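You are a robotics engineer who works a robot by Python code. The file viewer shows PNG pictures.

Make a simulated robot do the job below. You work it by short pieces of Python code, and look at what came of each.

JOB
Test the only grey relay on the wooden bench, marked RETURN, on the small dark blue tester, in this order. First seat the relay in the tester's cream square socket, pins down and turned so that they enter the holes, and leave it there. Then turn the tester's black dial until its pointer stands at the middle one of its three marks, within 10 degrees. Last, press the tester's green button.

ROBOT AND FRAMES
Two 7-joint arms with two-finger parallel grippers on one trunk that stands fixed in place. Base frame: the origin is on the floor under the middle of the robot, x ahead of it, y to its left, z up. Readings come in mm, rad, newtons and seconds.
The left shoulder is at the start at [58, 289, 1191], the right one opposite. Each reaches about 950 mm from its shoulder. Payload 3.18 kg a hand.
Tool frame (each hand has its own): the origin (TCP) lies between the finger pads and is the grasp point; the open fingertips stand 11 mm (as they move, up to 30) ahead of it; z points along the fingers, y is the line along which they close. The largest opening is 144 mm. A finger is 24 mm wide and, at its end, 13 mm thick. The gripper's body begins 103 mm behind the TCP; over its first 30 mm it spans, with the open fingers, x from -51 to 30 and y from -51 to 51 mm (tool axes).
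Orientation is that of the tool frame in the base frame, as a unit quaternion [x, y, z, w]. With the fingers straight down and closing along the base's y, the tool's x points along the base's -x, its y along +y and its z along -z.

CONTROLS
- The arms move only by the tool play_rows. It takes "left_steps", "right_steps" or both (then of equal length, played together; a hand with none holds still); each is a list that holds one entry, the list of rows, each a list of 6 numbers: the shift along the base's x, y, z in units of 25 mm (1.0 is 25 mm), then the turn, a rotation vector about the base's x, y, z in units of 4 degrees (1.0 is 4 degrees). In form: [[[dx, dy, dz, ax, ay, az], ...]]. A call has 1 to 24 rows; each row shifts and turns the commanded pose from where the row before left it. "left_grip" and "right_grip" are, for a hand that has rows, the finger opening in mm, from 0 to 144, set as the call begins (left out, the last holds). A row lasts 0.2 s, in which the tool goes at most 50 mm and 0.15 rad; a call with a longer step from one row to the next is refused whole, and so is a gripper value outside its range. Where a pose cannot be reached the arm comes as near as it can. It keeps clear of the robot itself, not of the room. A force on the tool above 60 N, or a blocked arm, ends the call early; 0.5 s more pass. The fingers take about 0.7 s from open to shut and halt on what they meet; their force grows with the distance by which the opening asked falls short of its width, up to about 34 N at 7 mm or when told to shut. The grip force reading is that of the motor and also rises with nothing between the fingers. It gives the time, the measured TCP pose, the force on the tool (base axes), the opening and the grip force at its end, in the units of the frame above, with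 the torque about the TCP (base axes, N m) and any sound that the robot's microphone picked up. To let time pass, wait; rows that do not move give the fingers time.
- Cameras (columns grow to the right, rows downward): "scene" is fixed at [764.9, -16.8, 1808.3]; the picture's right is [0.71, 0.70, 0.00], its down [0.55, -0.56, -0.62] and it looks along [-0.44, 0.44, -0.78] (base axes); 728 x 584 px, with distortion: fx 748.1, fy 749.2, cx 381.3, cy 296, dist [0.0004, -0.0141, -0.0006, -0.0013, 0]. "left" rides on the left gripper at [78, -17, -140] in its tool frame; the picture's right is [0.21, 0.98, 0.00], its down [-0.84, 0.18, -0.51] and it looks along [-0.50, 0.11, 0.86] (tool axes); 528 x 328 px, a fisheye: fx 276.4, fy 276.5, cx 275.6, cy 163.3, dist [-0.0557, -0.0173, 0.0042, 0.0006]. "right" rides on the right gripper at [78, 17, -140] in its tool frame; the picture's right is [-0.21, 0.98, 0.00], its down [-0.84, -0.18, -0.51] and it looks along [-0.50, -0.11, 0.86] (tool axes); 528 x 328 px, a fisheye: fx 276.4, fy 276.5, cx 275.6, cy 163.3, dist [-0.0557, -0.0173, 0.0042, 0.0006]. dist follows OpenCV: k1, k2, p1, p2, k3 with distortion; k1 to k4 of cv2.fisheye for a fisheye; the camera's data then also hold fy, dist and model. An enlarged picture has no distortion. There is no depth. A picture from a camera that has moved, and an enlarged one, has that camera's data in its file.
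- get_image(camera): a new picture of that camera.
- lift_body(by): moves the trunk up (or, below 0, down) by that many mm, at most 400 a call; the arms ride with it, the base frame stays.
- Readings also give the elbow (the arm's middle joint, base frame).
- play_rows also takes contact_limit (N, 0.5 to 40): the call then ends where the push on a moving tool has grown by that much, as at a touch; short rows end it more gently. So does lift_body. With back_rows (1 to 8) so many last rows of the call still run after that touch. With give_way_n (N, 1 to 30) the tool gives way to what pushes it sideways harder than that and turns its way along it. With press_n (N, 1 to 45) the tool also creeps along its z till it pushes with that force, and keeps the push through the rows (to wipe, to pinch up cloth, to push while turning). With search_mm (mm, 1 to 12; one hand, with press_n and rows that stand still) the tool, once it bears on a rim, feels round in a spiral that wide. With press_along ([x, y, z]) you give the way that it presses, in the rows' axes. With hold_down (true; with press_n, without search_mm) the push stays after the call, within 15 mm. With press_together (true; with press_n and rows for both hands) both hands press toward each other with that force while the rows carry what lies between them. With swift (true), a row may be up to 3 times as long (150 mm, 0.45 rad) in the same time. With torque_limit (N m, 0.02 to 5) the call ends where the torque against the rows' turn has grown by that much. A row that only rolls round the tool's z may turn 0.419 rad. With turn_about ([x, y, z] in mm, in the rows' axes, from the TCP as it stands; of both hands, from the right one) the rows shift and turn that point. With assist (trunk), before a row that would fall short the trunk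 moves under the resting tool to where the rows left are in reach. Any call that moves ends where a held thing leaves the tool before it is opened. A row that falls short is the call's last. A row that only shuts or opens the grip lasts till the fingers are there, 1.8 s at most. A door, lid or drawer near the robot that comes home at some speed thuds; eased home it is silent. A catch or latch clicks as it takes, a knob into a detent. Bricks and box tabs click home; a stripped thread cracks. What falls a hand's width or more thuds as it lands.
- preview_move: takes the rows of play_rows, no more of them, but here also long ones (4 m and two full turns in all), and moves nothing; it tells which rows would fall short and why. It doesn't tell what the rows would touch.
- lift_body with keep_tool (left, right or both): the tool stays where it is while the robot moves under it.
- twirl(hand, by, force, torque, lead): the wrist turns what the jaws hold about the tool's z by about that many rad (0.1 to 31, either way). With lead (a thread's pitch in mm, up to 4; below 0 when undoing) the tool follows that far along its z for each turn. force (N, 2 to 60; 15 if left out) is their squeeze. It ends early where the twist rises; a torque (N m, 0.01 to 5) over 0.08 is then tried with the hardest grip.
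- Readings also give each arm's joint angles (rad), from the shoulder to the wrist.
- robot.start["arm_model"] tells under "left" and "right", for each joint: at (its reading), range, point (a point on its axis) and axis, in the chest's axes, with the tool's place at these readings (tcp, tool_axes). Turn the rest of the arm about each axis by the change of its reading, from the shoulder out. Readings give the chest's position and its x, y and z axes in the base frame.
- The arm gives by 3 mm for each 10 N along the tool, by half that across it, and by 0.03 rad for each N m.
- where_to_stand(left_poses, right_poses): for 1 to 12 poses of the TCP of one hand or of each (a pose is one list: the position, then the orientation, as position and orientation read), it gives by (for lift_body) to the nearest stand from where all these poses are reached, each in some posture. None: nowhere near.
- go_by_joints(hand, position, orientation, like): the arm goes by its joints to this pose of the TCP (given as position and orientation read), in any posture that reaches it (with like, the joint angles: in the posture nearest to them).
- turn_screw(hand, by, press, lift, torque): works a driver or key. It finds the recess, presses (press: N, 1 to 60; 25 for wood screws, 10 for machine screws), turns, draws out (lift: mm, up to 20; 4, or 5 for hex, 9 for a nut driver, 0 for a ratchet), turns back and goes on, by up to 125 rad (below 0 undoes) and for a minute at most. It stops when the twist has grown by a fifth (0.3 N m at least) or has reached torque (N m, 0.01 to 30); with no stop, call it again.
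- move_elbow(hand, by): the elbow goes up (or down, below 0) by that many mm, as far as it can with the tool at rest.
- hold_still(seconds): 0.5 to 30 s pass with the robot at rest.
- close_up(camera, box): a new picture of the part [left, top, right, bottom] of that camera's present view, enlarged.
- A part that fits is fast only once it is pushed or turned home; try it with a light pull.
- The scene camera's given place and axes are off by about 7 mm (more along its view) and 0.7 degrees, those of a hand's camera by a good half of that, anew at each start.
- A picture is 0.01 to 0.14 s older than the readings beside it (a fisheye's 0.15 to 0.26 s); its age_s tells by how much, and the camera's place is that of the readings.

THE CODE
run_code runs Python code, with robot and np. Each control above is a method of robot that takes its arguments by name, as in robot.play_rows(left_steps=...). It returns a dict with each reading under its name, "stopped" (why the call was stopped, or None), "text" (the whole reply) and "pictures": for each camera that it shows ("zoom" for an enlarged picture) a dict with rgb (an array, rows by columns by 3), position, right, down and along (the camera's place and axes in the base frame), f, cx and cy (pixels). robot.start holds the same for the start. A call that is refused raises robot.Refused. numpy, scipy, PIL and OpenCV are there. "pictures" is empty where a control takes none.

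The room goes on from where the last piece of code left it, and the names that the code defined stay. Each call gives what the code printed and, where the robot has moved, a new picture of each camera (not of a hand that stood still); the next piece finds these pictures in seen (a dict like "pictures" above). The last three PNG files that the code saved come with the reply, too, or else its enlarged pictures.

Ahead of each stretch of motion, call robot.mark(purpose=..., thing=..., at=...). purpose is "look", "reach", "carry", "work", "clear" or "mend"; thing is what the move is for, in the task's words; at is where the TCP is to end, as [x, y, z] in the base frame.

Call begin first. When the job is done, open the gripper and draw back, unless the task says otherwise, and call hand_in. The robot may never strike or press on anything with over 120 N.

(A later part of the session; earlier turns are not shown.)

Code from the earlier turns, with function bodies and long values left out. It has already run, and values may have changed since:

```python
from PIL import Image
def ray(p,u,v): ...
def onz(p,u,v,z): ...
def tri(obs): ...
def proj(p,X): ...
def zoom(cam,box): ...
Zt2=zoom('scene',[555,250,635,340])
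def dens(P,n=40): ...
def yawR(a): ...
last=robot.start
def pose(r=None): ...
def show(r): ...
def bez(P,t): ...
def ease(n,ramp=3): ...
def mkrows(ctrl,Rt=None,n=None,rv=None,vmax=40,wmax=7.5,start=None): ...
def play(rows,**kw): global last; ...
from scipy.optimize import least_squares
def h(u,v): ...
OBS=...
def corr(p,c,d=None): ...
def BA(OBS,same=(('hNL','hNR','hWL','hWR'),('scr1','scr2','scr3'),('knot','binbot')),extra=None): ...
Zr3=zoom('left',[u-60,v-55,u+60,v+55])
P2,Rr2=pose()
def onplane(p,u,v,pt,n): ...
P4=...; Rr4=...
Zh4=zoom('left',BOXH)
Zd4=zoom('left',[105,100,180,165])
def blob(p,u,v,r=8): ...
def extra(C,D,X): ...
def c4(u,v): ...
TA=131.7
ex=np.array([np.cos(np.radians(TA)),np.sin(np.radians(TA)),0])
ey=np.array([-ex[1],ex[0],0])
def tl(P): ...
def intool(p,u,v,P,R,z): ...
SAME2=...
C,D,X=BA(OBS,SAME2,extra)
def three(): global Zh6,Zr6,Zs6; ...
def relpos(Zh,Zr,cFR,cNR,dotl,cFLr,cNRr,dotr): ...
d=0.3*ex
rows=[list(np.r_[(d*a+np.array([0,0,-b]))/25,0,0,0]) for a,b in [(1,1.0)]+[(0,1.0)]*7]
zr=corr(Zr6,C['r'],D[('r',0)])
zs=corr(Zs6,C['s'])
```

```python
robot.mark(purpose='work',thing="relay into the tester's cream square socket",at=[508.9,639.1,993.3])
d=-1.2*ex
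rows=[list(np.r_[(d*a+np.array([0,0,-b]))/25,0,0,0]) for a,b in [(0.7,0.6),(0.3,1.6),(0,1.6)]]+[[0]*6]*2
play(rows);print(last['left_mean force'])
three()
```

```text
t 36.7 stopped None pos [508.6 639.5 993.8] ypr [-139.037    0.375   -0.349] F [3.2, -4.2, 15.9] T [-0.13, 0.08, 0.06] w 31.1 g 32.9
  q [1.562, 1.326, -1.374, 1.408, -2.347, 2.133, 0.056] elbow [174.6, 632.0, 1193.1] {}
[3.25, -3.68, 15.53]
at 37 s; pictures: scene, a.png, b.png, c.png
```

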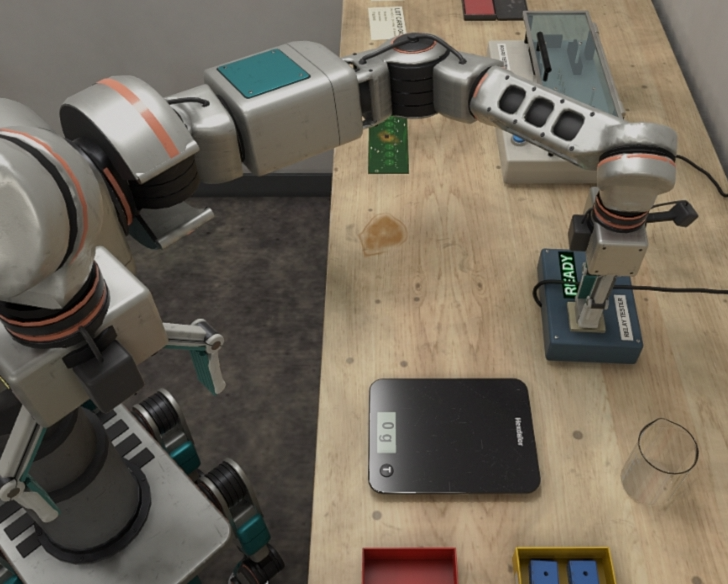

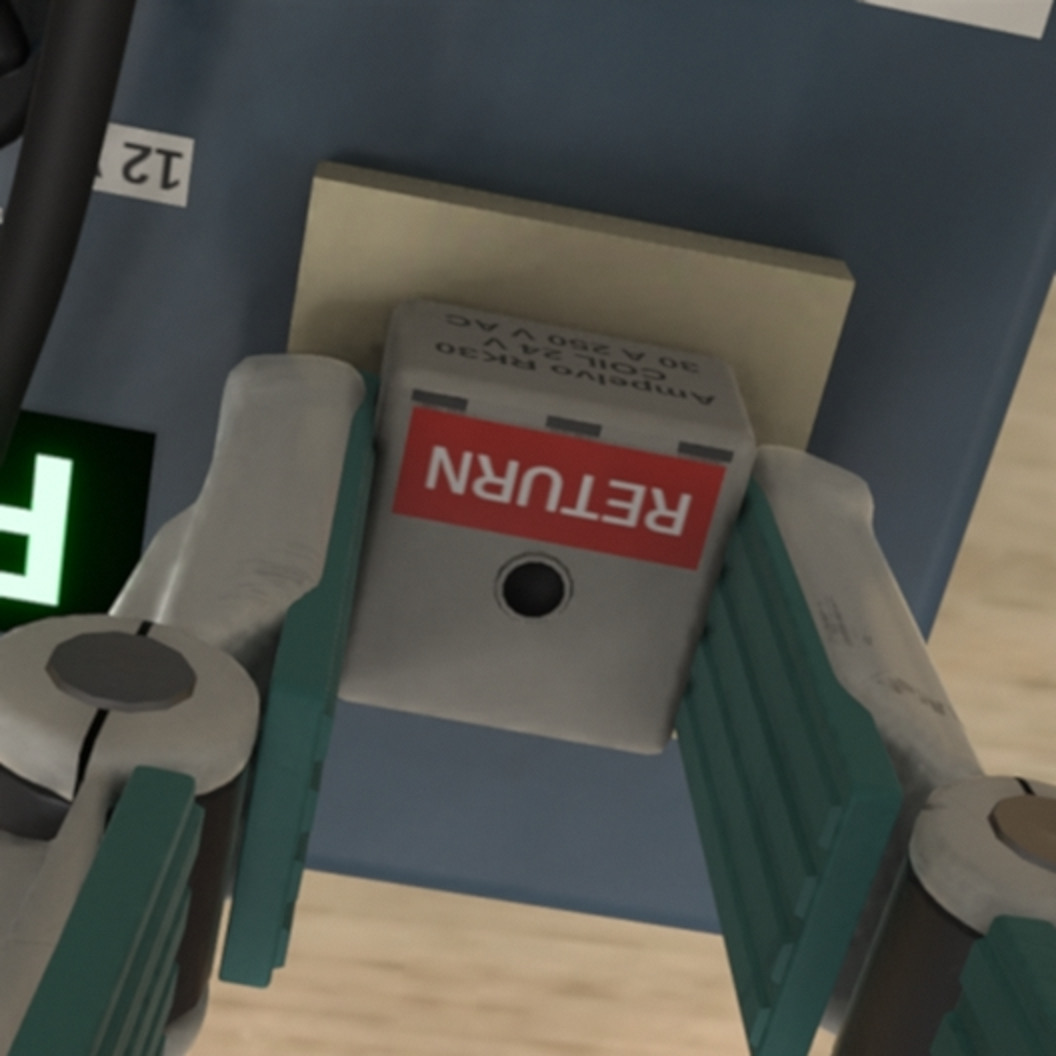

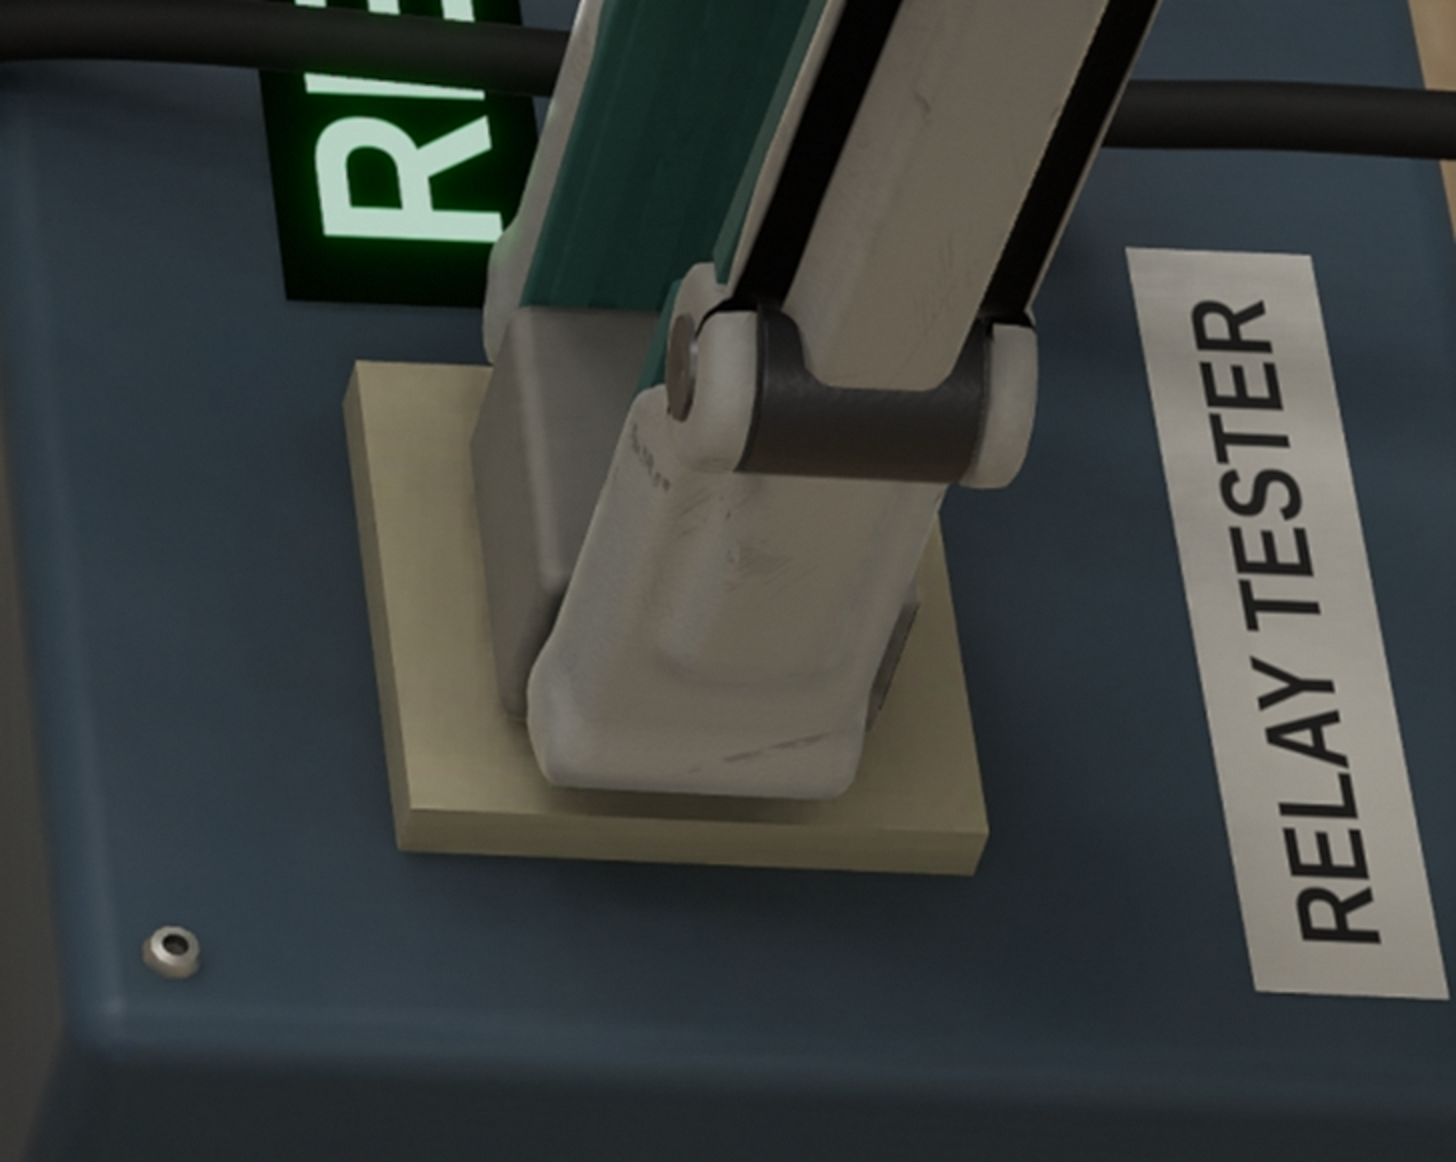

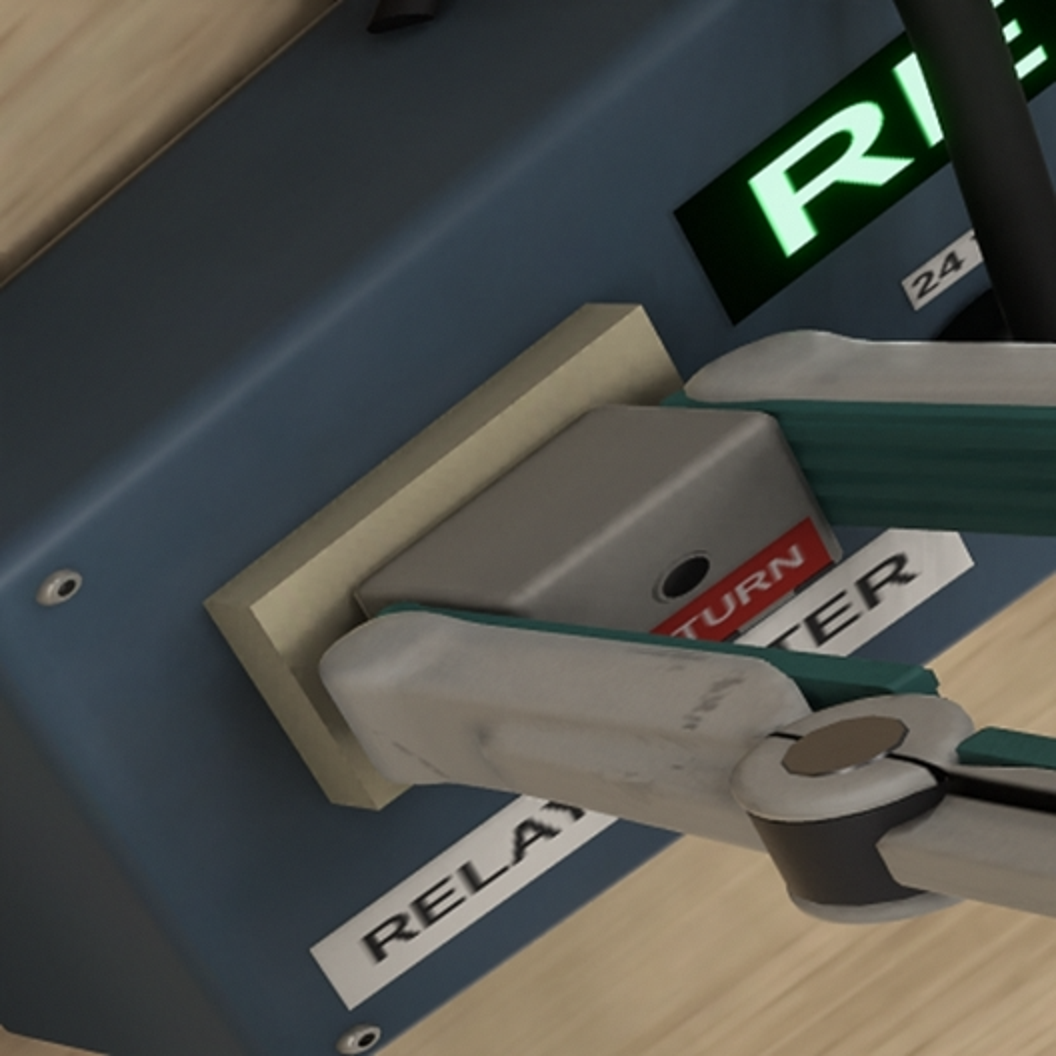

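```python
Zd7=zoom('left',[170,40,260,115])
Image.fromarray((np.clip(Zd7['rgb']/170,0,1)**0.55*255).astype(np.uint8)).resize((1056,1056),Image.BICUBIC).save('a.png')
Zb7=zoom('left',[125,15,195,80])
Image.fromarray((np.clip(Zb7['rgb']/255,0,1)**0.8*255).astype(np.uint8)).resize((1056,1056),Image.BICUBIC).save('b.png')
Zs7=zoom('scene',[520,230,727,380]);Image.fromarray(Zs7['rgb']).save('c.png')
```

```text
at 37 s; pictures: a.png, b.png, c.png
```

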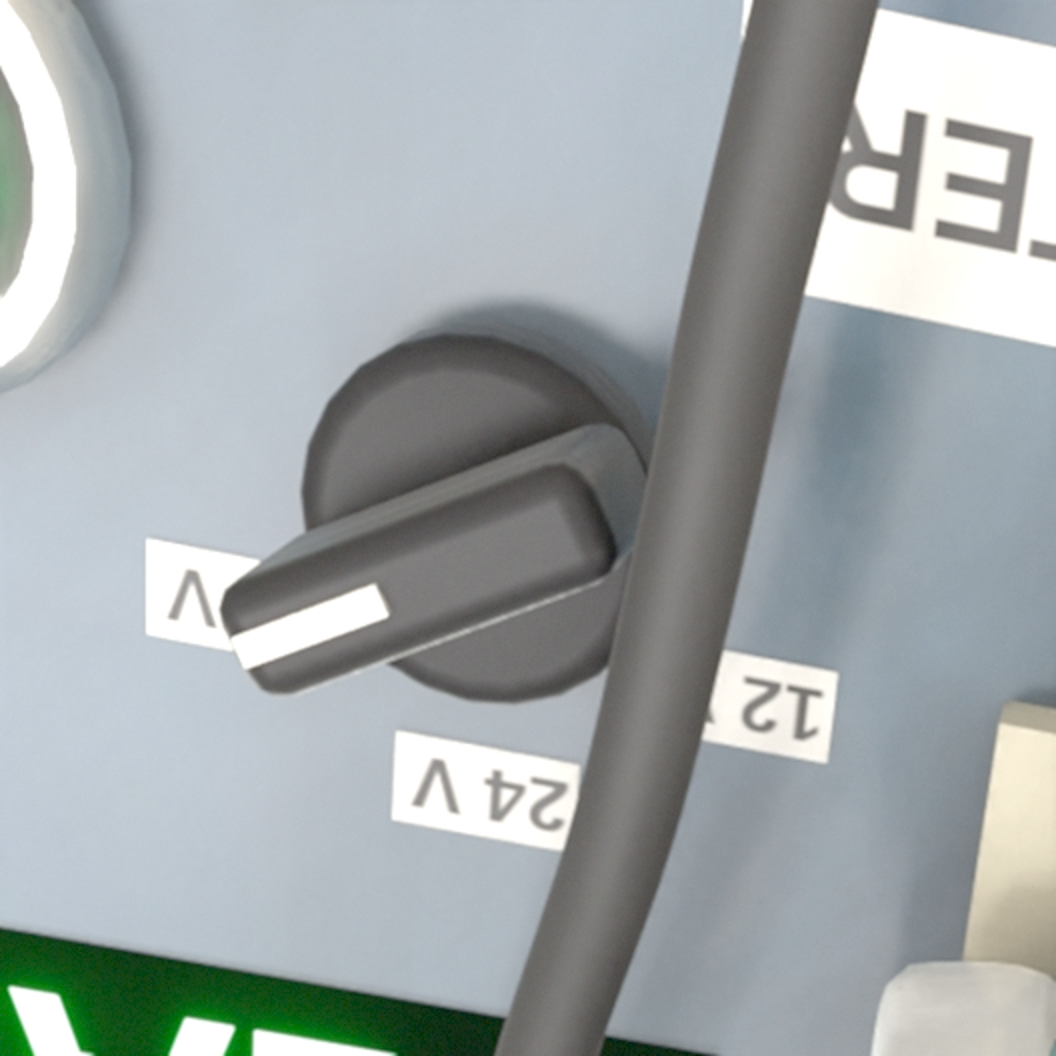

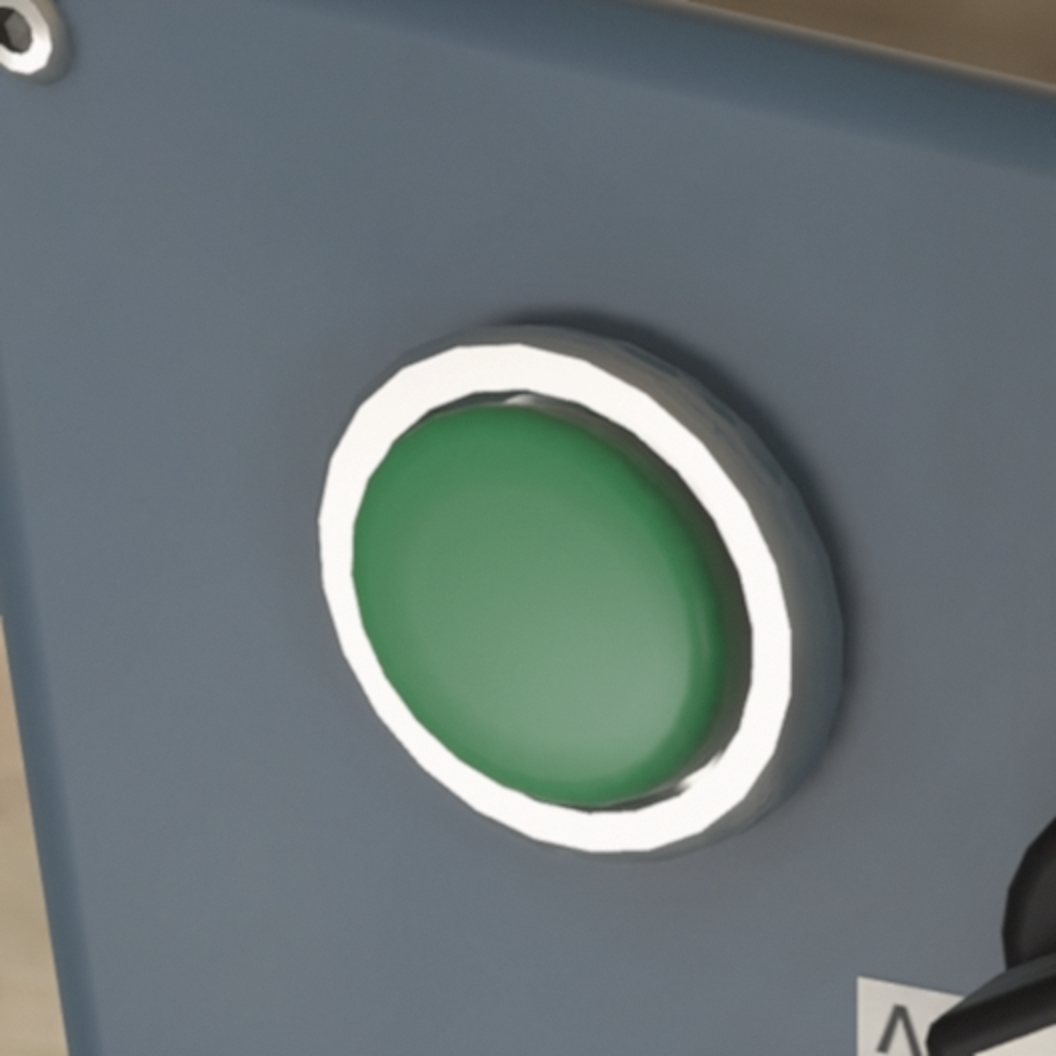

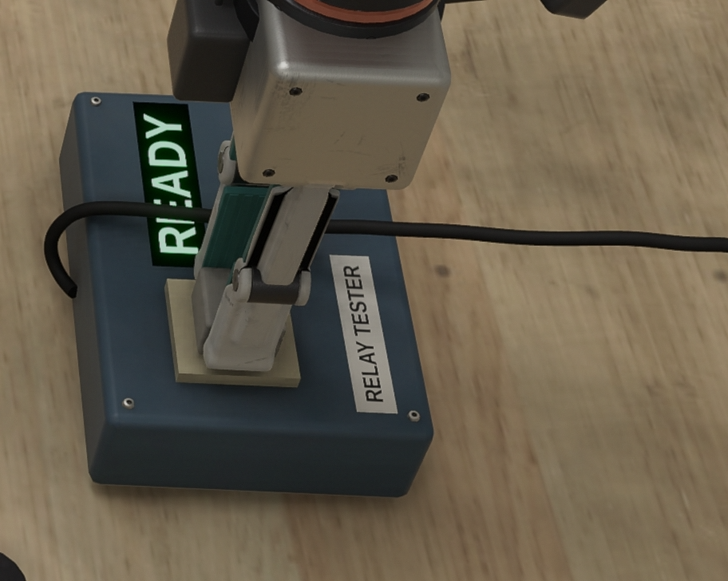

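```python
OBS['cFR'].append(('l',7,Zh6,*h(313,177)));OBS['cNR'].append(('l',7,Zh6,*h(854,282)));OBS['disp'].append(('l',7,Zh6,*h(156,434)))
OBS['ptip']=[('l',7,Zd7,*h(238,653)),('l',4,Zd4,*h(574,706)),('s',0,Zt2,*c4(489,461))]
OBS['pin']=[('l',7,Zd7,*h(383,601)),('l',4,Zd4,*h(574,618)),('s',0,Zt2,*c4(584,572))]
OBS['48c']=[('l',7,Zd7,*h(146,633)),('l',4,Zd4,*h(685,726)),('s',0,Zt2,*c4(244,558))]
OBS['12c']=[('l',7,Zd7,*h(839,672)),('l',4,Zd4,*h(882,384)),('s',0,Zt2,*c4(444,1163))]
OBS['ring']=[('l',7,Zb7,*h(556,599)),('l',4,Zd4,*h(323,683)),('s',0,Zt2,*c4(694,298))]
OBS['btn']=[('l',7,Zb7,*h(530,610)),('l',4,Zd4,*h(302,692)),('s',0,Zt2,*c4(708,262))]
import io,contextlib
with contextlib.redirect_stdout(io.StringIO()) as f: C,D,X=BA(OBS,SAME2,extra)
print(f.getvalue()[:400])
SC=np.mean([X[k] for k in ('hNL','hNR','hWL','hWR')],0);print(SC,D[('l',7)])
for k in ('ptip','pin','48c','12c','ring','btn'): print(k,X[k],tl(X[k]))
z7=corr(Zd7,C['l'],D[('l',7)]);zt2=corr(Zt2,C['s'])
zf=(X['ptip'][2]+X['pin'][2])/2
a=tl(onz(z7,*h(238,653),zf));b=tl(onz(z7,*h(383,601),zf));print('ptr ang (tester frame)',np.degrees(np.arctan2(*(a-b)[[1,0]])))
for p in [(215,592),(270,703),(624,570),(575,455)]: print('fin',tl(onz(z7,*h(*p),zf-1.5)))
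for p in [(395,731),(392,820),(146,538),(146,633),(839,672),(828,763)]: print('lab',tl(onz(z7,*h(*p),954.7)))
pts=np.array([tl(onz(z7,*h(*p),961)) for p in [(302,490),(330,400),(400,345),(480,334),(570,375),(420,685),(500,703),(580,685)]])
s=least_squares(lambda c:np.hypot(pts[:,0]-c[0],pts[:,1]-c[1])-c[2],[56,-30,11]);print('base',s.x)
cb=dens([(815,0),(770,200),(728,380),(700,520),(660,700),(630,820),(552,1050)],80)
for a in [(250,217),(300,221.5),(350,224.5),(400,227.5),(450,234),(500,237),(550,239)]:
    es=[tri([(zt2,*a),(z7,*h(*b))]) for b in cb];ee=np.array([e[1][0] for e in es]);i=int(np.mean(np.where(ee==ee.min())[0]))
    print(a,cb[i],es[i][1],tl(es[i][0]))
print('cable dia',np.linalg.norm(onz(z7,*h(642,510),977)-onz(z7,*h(757,530),977)))
zb=corr(Zb7,C['l'],D[('l',7)])
for nm,P,z in [('btn',[(352,560),(400,440),(520,405),(650,480),(720,650),(680,770),(590,806),(450,760)],X['btn'][2]-1),('ring',[(319,520),(400,370),(520,344),(700,450),(791,650),(740,790),(620,852),(430,770)],X['ring'][2])]:
    pts=np.array([tl(onz(zb,*h(*p),z)) for p in P])
    s=least_squares(lambda c:np.hypot(pts[:,0]-c[0],pts[:,1]-c[1])-c[2],[96,-46,11]);print(nm,s.x)
```

```text
cost 115.85895838992901 n 144
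s [0.323 0.681 3.076] [ 0.121 -0.538 -0.209] +- [2.758 2.491 1.926] [0.137 0.154 0.101]
r [ 2.169  1.964 -2.197] [0.147 0.15  0.176] +- [0.951 1.424 2.024] [0.153 0.145 0.101]
l [-5.255  2.848 -0.676] [-0.108  0.062  0.318] +- [0.467 0.772 1.18 ] [0.087 0.076 0.086]
dot [491.531 219.964 925.51 ] [0.361 0.285 1.3  ]
hNL [498.502 642.938 960.185] [0.407 0.416 1.305]
hNR
[510.384 640.167 960.182] [-0.47  -0.128  0.138 -0.001  0.001 -0.001]
ptip [484.743 706.329 978.347] [ 66.456 -24.868 978.347]
pin [493.276 703.388 978.344] [ 58.584 -29.283 978.344]
48c [470.74  711.309 954.34 ] [ 79.489 -17.726 954.34 ]
12c [504.763 682.181 954.323] [ 35.109 -23.752 954.323]
ring [479.762 741.429 959.67 ] [ 95.977 -44.499 959.67 ]
btn [479.874 741.19  963.359] [ 95.724 -44.424 963.359]
ptr ang (tester frame) 29.37131014079846
fin [ 68.196 -27.629 976.846]
fin [ 65.043 -21.916 976.846]
fin [ 45.705 -33.227 976.846]
fin [ 48.857 -38.855 976.846]
lab [ 63.3   -14.509 954.7  ]
lab [ 63.25  -8.45 954.7 ]
lab [ 79.349 -23.881 954.7  ]
lab [ 79.373 -17.837 954.7  ]
lab [ 35.064 -23.914 954.7  ]
lab [ 35.048 -17.844 954.7  ]
base [ 57.12  -30.256  10.863]
(250, 217) [ 552.975 1047.125] [3.6, 3.6] [ 52.758   5.032 962.914]
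(300, 221.5) [ 553.95 1044.25] [0.0, 0.0] [ 48.541  -1.731 971.35 ]
(350, 224.5) [598.8 912. ] [0.0, 0.0] [ 46.013 -11.971 974.015]
(400, 227.5) [643.125 767.5  ] [0.0, 0.0] [ 43.734 -22.16  976.464]
(450, 234) [685.5  585.25] [0.0, 0.0] [ 42.297 -32.969 976.623]
(500, 237) [723.8 401. ] [0.0, 0.0] [ 40.966 -43.416 977.953]
(550, 239) [768.95 204.5 ] [0.0, 0.0] [ 39.416 -53.714 979.815]
cable dia 6.370097053396584
btn [ 95.836 -43.972  11.026]
ring [ 95.916 -44.042  14.042]
at 37 s; pictures: none, as the robot has not moved
```

```python
def tw(x,y,z): 
    P=SC+x*ex+y*ey;P[2]=z;return P
DC=tw(57.1,-30.3,998.5);tdir=np.cos(np.radians(30))*ex+np.sin(np.radians(30))*ey
robot.mark(purpose='clear',thing='grey relay marked RETURN',at=[508.6,639.5,1025])
d=-1.2*ex
play([list(np.r_[(d*a+np.array([0,0,b]))/25,0,0,0]) for a,b in [(0.6,3.2),(0.4,2.6)]])
if abs(last['left_contact_force'][2])<7:
    play([[0]*6],left_grip=39)
    p,_=pose()
    play(mkrows([p+[0,0,22],p+[0,0,32]+2*ex],n=3))
    robot.mark(purpose='reach',thing="tester's black dial",at=[float(v) for v in DC])
    H=DC+17*tdir+[0,0,19]
    play(mkrows([tw(20,-5,1038),H+[0,0,22],H],yawR(TA+30),n=11),left_grip=13)
    P8,Rr8=pose();print(tl(P8),tl(H))
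    Zh8=zoom('left',[205,55,385,200]);Image.fromarray((np.clip(Zh8['rgb']/220,0,1)**0.7*255).astype(np.uint8)).resize((1056,1056),Image.BICUBIC).save('a.png')
    Zs8=zoom('scene',[550,255,640,345]);Image.fromarray(Zs8['rgb']).resize((1456,1162),Image.BICUBIC).save('b.png')
```

```text
t 37.5 stopped None pos [508.7 639.5 993.8] ypr [-139.036    0.268   -0.389] F [1.6, -4.2, 3.3] T [-0.15, -0.05, 0.03] w 31.1 g 32.5
  q [1.566, 1.326, -1.374, 1.412, -2.351, 2.14, 0.054] elbow [175.6, 634.8, 1194.3] {}
t 39.0 stopped None pos [508.7 639.7 993.9] ypr [-139.036    0.228   -0.282] F [-0.3, -0.1, 0.0] T [-0.02, -0.01, -0.02] w 38.6 g 0.0
  q [1.566, 1.326, -1.374, 1.414, -2.351, 2.14, 0.056] elbow [172.3, 632.8, 1191.2] {}
t 40.1 stopped None pos [ 506.7  642.9 1023.4] ypr [-139.037    0.241   -0.644] F [-0.3, 0.5, 0.1] T [0.02, 0.0, -0.01] w 38.6 g 0.1
  q [1.642, 1.321, -1.388, 1.4, -2.417, 2.246, -0.017] elbow [175.5, 635.1, 1202.5] {}
t 42.7 stopped None pos [ 479.   706.8 1016.6] ypr [161.697  -0.018  -0.113] F [0.0, -0.8, -0.4] T [0.0, -0.03, -0.02] w 13.0 g 0.1
  q [1.728, 1.386, -1.504, 1.279, -2.377, 2.19, -1.199] elbow [153.4, 639.5, 1204.2] {}
[  70.628  -20.894 1016.6  ] [  71.822  -21.8   1017.5  ]
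at 43 s; pictures: scene, left, a.png, b.png
```

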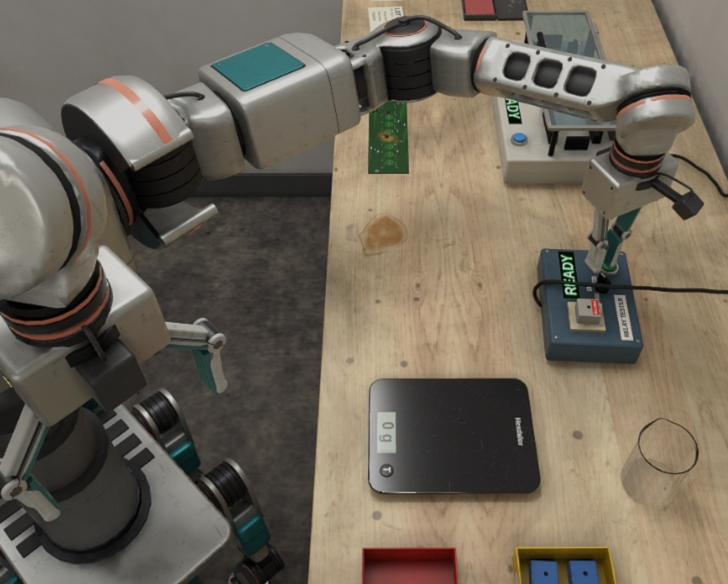

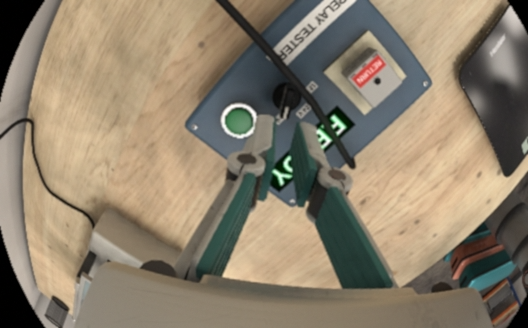

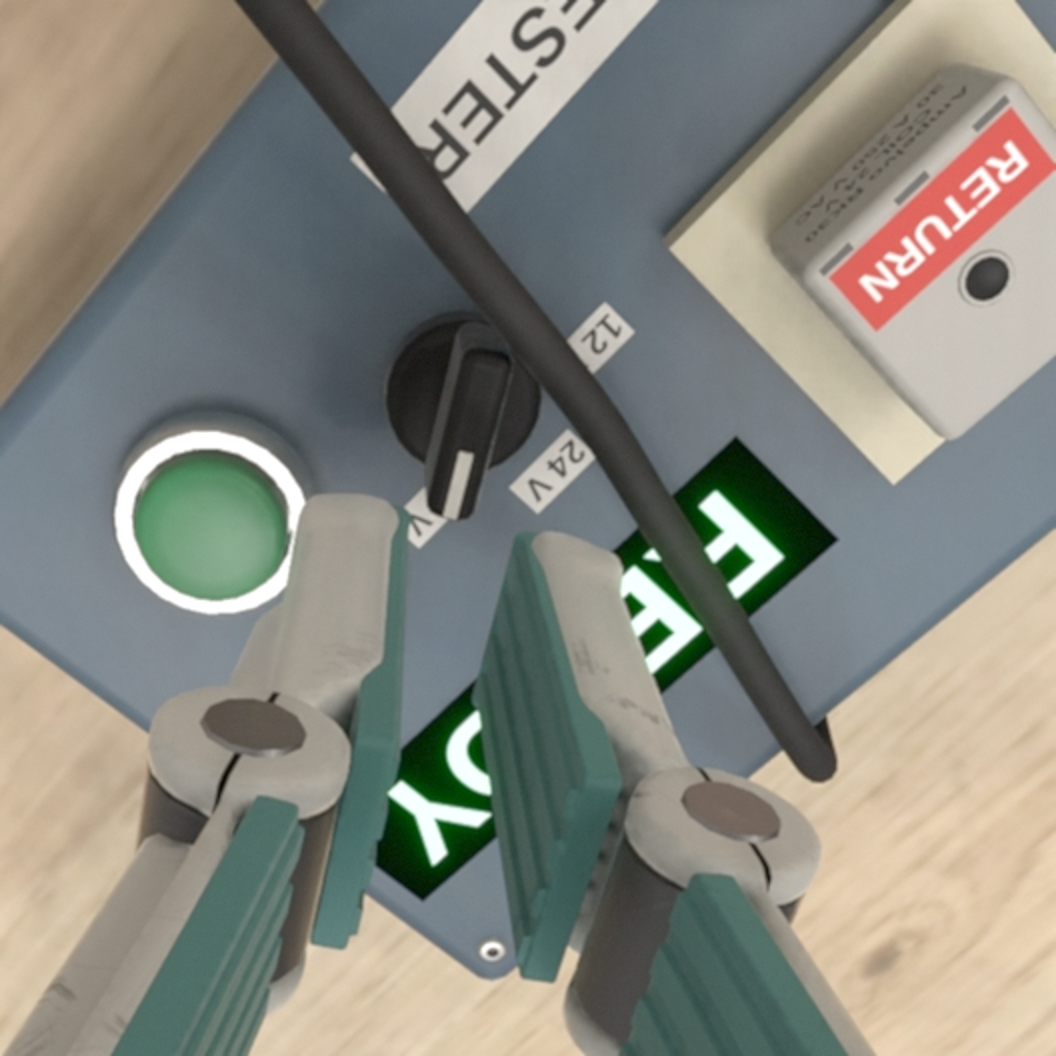

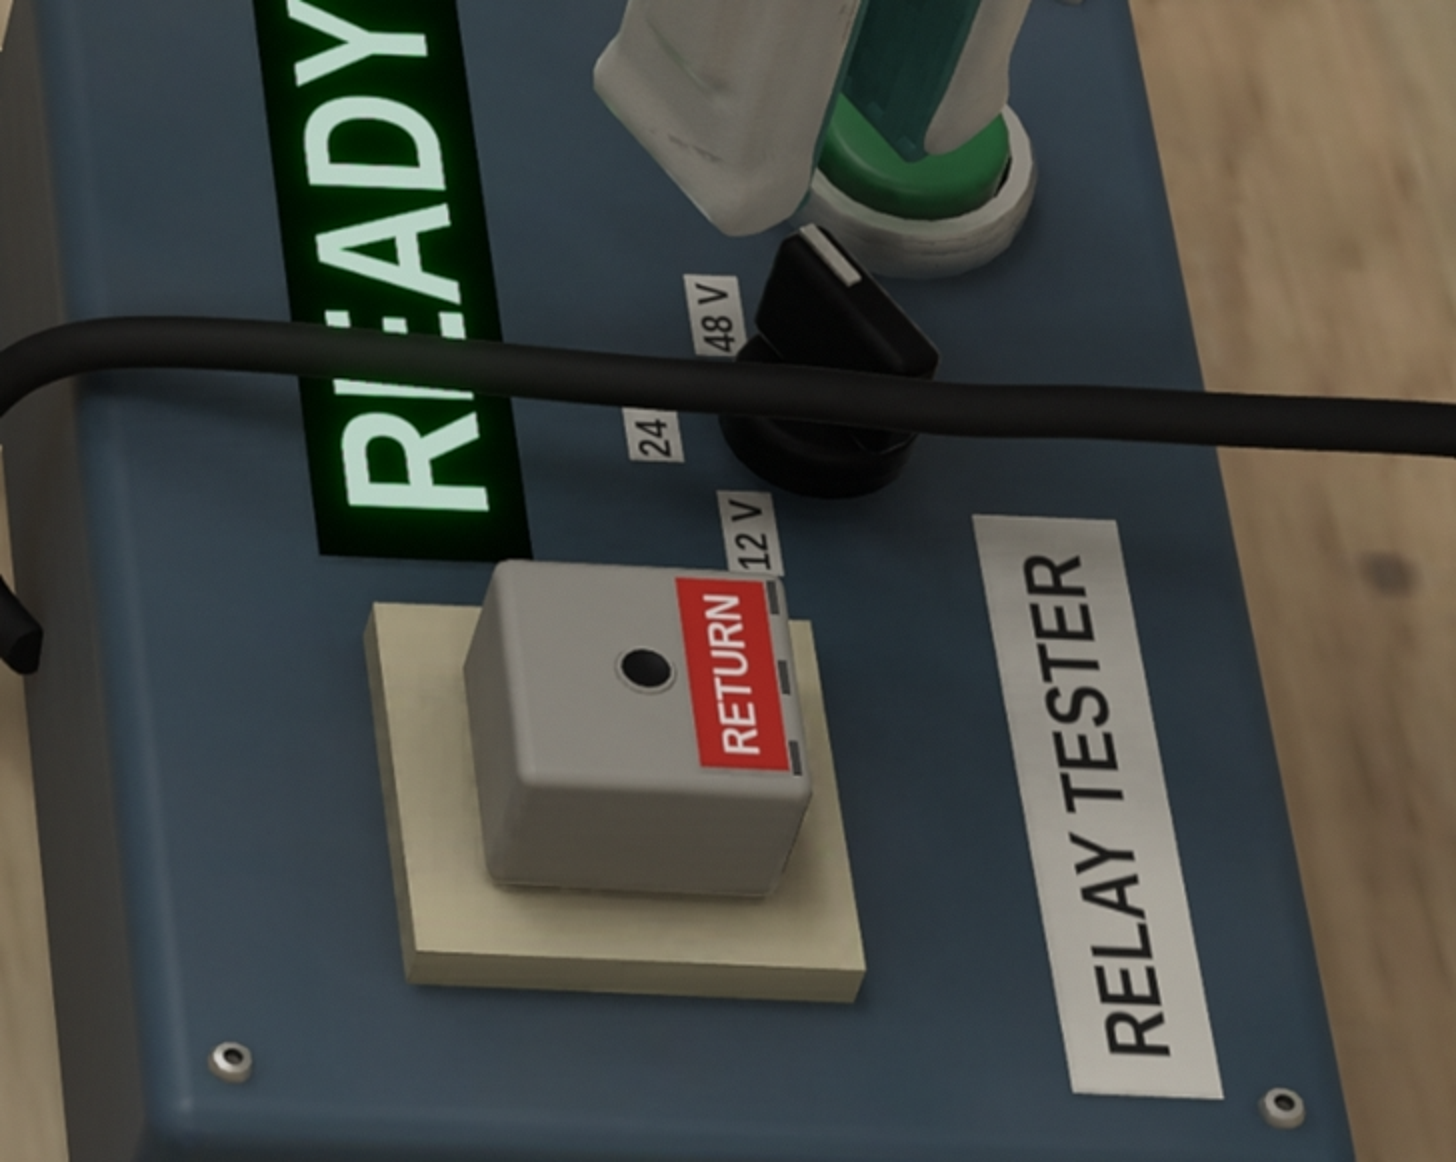

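```python
z8=corr(Zh8,C['l']);zs8=corr(Zs8,C['s'])
a=onz(z8,*h(451,517),978.35);b=onz(z8,*h(466,453),978.35);print(tl(a),tl(b),tl(X['ptip']),tl(X['pin']))
print('cFR',tl(onz(z8,*h(670,248),SC[2])),tl(X['cFR']),'disp',tl(onz(z8,*h(736,436),X['disp'][2])),tl(X['disp']),'12c',tl(onz(z8,*h(607,302),X['12c'][2])))
for zt_ in (30.5,31.5):
    print([intool(z8,*h(*p),P8,Rr8,zt_) for p in [(410,514),(518,533)]])
P,e=tri([(z8,*h(410,514)),(zs8,*h(908,163))]);print(Rr8.inv().apply(P-P8),e,P)
print('fin in tool',Rr8.inv().apply(a-P8),Rr8.inv().apply(b-P8))
pts=np.array([Rr8.inv().apply(onz(z8,*h(*p),961)-P8) for p in [(387,395),(400,350),(435,325),(405,442),(540,400),(525,445),(495,466)]])
s=least_squares(lambda c:np.hypot(pts[:,0]-c[0],pts[:,1]-c[1])-c[2],[17,0,11]);print('base',s.x)
```

```text
[ 65.627 -25.085 978.35 ] [ 57.925 -29.58  978.35 ] [ 66.456 -24.868 978.347] [ 58.584 -29.283 978.344]
cFR [ 23.634 -23.866 960.182] [ 24.118 -24.001 960.165] disp [ 35.352   4.105 954.603] [ 35.241   4.387 954.603] 12c [ 34.54  -23.49  954.323]
[array([ 8.701, -7.107, 30.5  ]), array([ 8.991,  6.835, 30.5  ])]
[array([ 8.32, -7.02, 31.5 ]), array([ 8.612,  7.004, 31.5  ])]
[11.033 -7.648 25.038] [0.2, 0.2] [491.885 710.646 991.573]
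fin in tool [ 6.439 -1.054 38.25 ] [15.357 -1.096 38.247]
base [17.479 -1.057 10.771]
at 43 s; pictures: none, as the robot has not moved
```

```python
def tipz(p,uv,P,R):
    n=R.apply([1,0,0]);return R.inv().apply(onplane(p,*uv,P+n*12,n)-P)
print(42,tipz(corr(Zr3,C['l']),(416,274),P2,Rr2),tipz(corr(Zr3,C['l']),(147,220),P2,Rr2))
print(31,tipz(corr(Zh4,C['l']),h(366,324),P4,Rr4))
print(13,tipz(z8,h(518,533),P8,Rr8),tipz(z8,h(410,514),P8,Rr8))
n=Rr8.apply([1,0,0]);print('far',Rr8.inv().apply(onplane(z8,*h(474,697),P8-n*12,n)-P8))
n=Rr2.apply([1,0,0]);print('far42',Rr2.inv().apply(onplane(corr(Zr3,C['l']),376,405,P2-n*12,n)-P2))
print(Rr2.inv().apply(X['fa']-P2),D[('l',2)])
```

```text
42 [12.    20.99  29.989] [ 12.    -22.798  30.603]
31 [ 12.    -15.96   28.274]
13 [12.     5.496 22.563] [12.    -7.863 21.837]
far [-12.      5.758  24.369]
far42 [-12.     20.805  28.853]
[12.166 21.483 30.848] [-0.4    0.229 -0.194  0.001  0.001  0.   ]
at 43 s; pictures: none, as the robot has not moved
```

```python
G=P8-17.2*tdir+[0,0,-26.8]
robot.mark(purpose='reach',thing="tester's black dial",at=[float(v) for v in G])
play(mkrows([P8+[0,0,-22],P8+[0,0,-27]-1*tdir,G],n=9),contact_limit=5)
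def two():
    global Zh9,Zs9
    Zh9=zoom('left',[205,55,385,200]);Image.fromarray((np.clip(Zh9['rgb']/220,0,1)**0.7*255).astype(np.uint8)).resize((1056,1056),Image.BICUBIC).save('a.png')
    Zs9=zoom('scene',[550,255,640,345]);Image.fromarray((np.clip(Zs9['rgb']/220,0,1)**0.7*255).astype(np.uint8)).resize((1456,1162),Image.BICUBIC).save('b.png')
two();print(tl(pose()[0]),tl(G))
```

```text
t 45.1 stopped None pos [494.7 702.  991.5] ypr [161.697  -0.131  -0.095] F [-3.6, 0.1, -0.4] T [-0.02, 0.05, -0.06] w 13.3 g 0.7
  q [1.658, 1.351, -1.496, 1.25, -2.318, 2.096, -1.138] elbow [168.8, 639.5, 1200.2] {}
[ 56.6   -29.423 991.5  ] [ 55.733 -29.494 989.8  ]
at 45 s; pictures: scene, left, a.png, b.png
```

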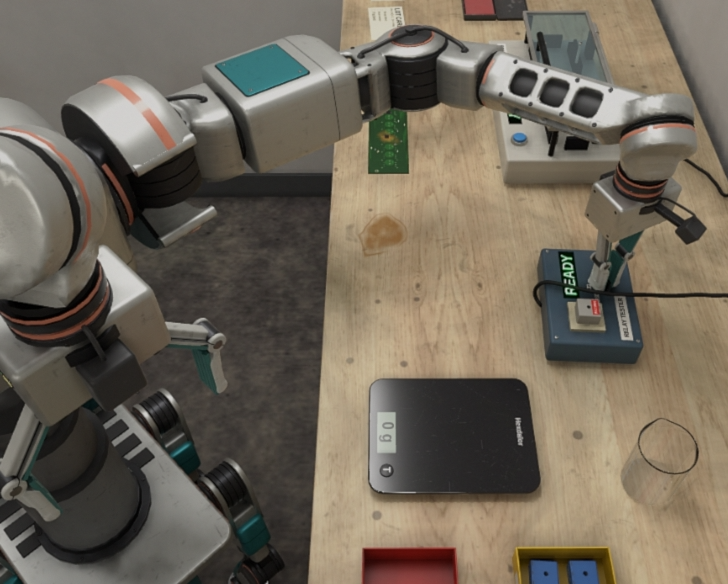

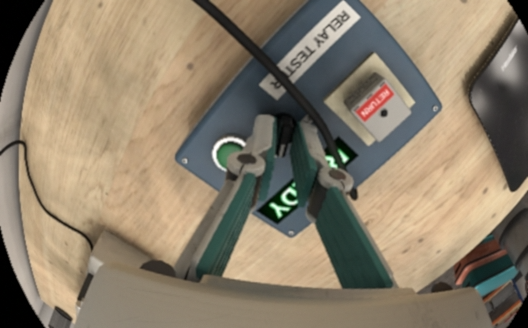

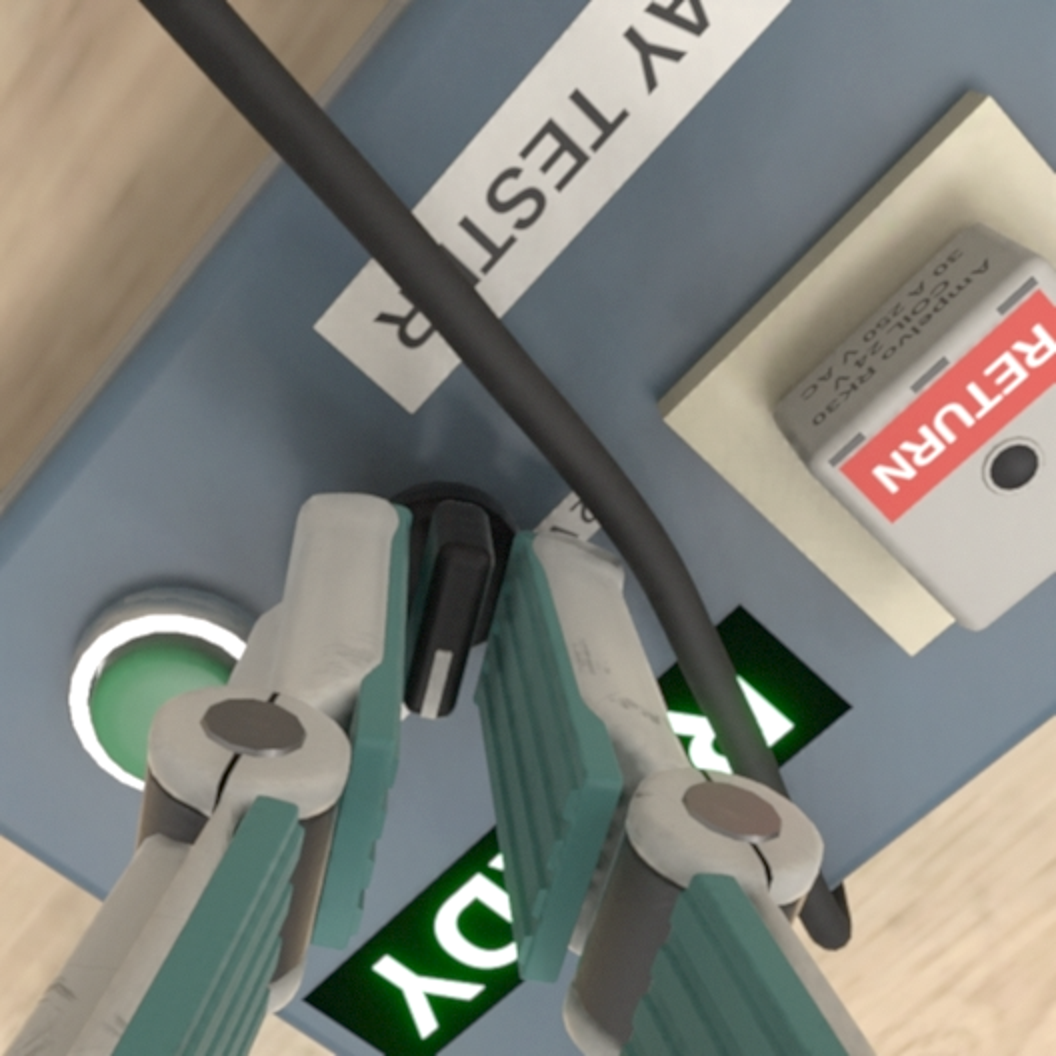

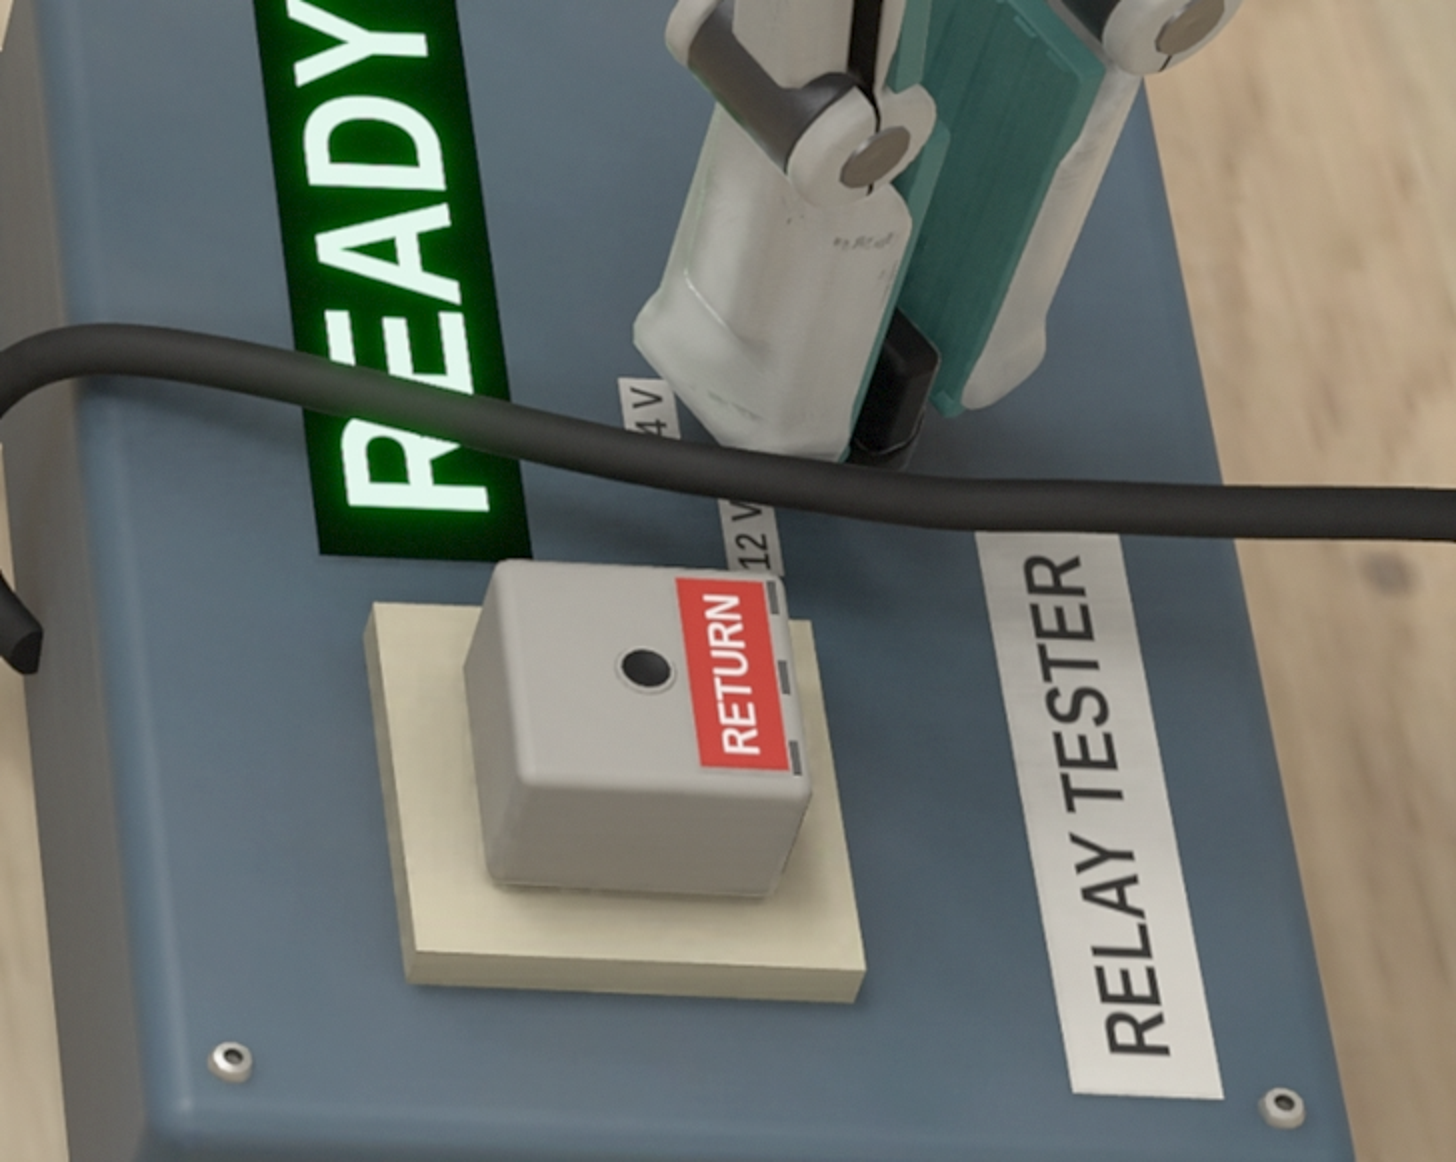

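```python
P9,Rr9=pose();z9=corr(Zh9,C['l'])
print('cFR',tl(onz(z9,*h(664,421),SC[2])),tl(X['cFR']),'cNR',tl(onz(z9,*h(989,96),SC[2])),tl(X['cNR']))
a=onz(z9,*h(429,716),978.35);b=onz(z9,*h(444,651),978.35);print(tl(a),tl(b),'in tool',Rr9.inv().apply(a-P9),Rr9.inv().apply(b-P9))
robot.mark(purpose='reach',thing="tester's black dial",at=[float(v) for v in G])
play([[0]*6],left_grip=0)
two()
```

```text
cFR [ 22.235 -24.539 960.182] [ 24.118 -24.001 960.165] cNR [-25.797 -24.74  960.182] [-23.889 -24.084 960.181]
[ 64.032 -25.399 978.35 ] [ 56.349 -29.988 978.35 ] in tool [-8.417 -0.209 13.17 ] [ 0.531 -0.343 13.149]
t 45.8 stopped None pos [494.7 702.4 991.4] ypr [161.697   0.018   0.113] F [-1.1, 1.9, 0.4] T [-0.04, 0.0, 0.01] w 6.9 g 33.5
  q [1.656, 1.353, -1.494, 1.248, -2.311, 2.093, -1.14] elbow [165.1, 637.0, 1198.1] {}
at 46 s; pictures: scene, left, a.png, b.png
```

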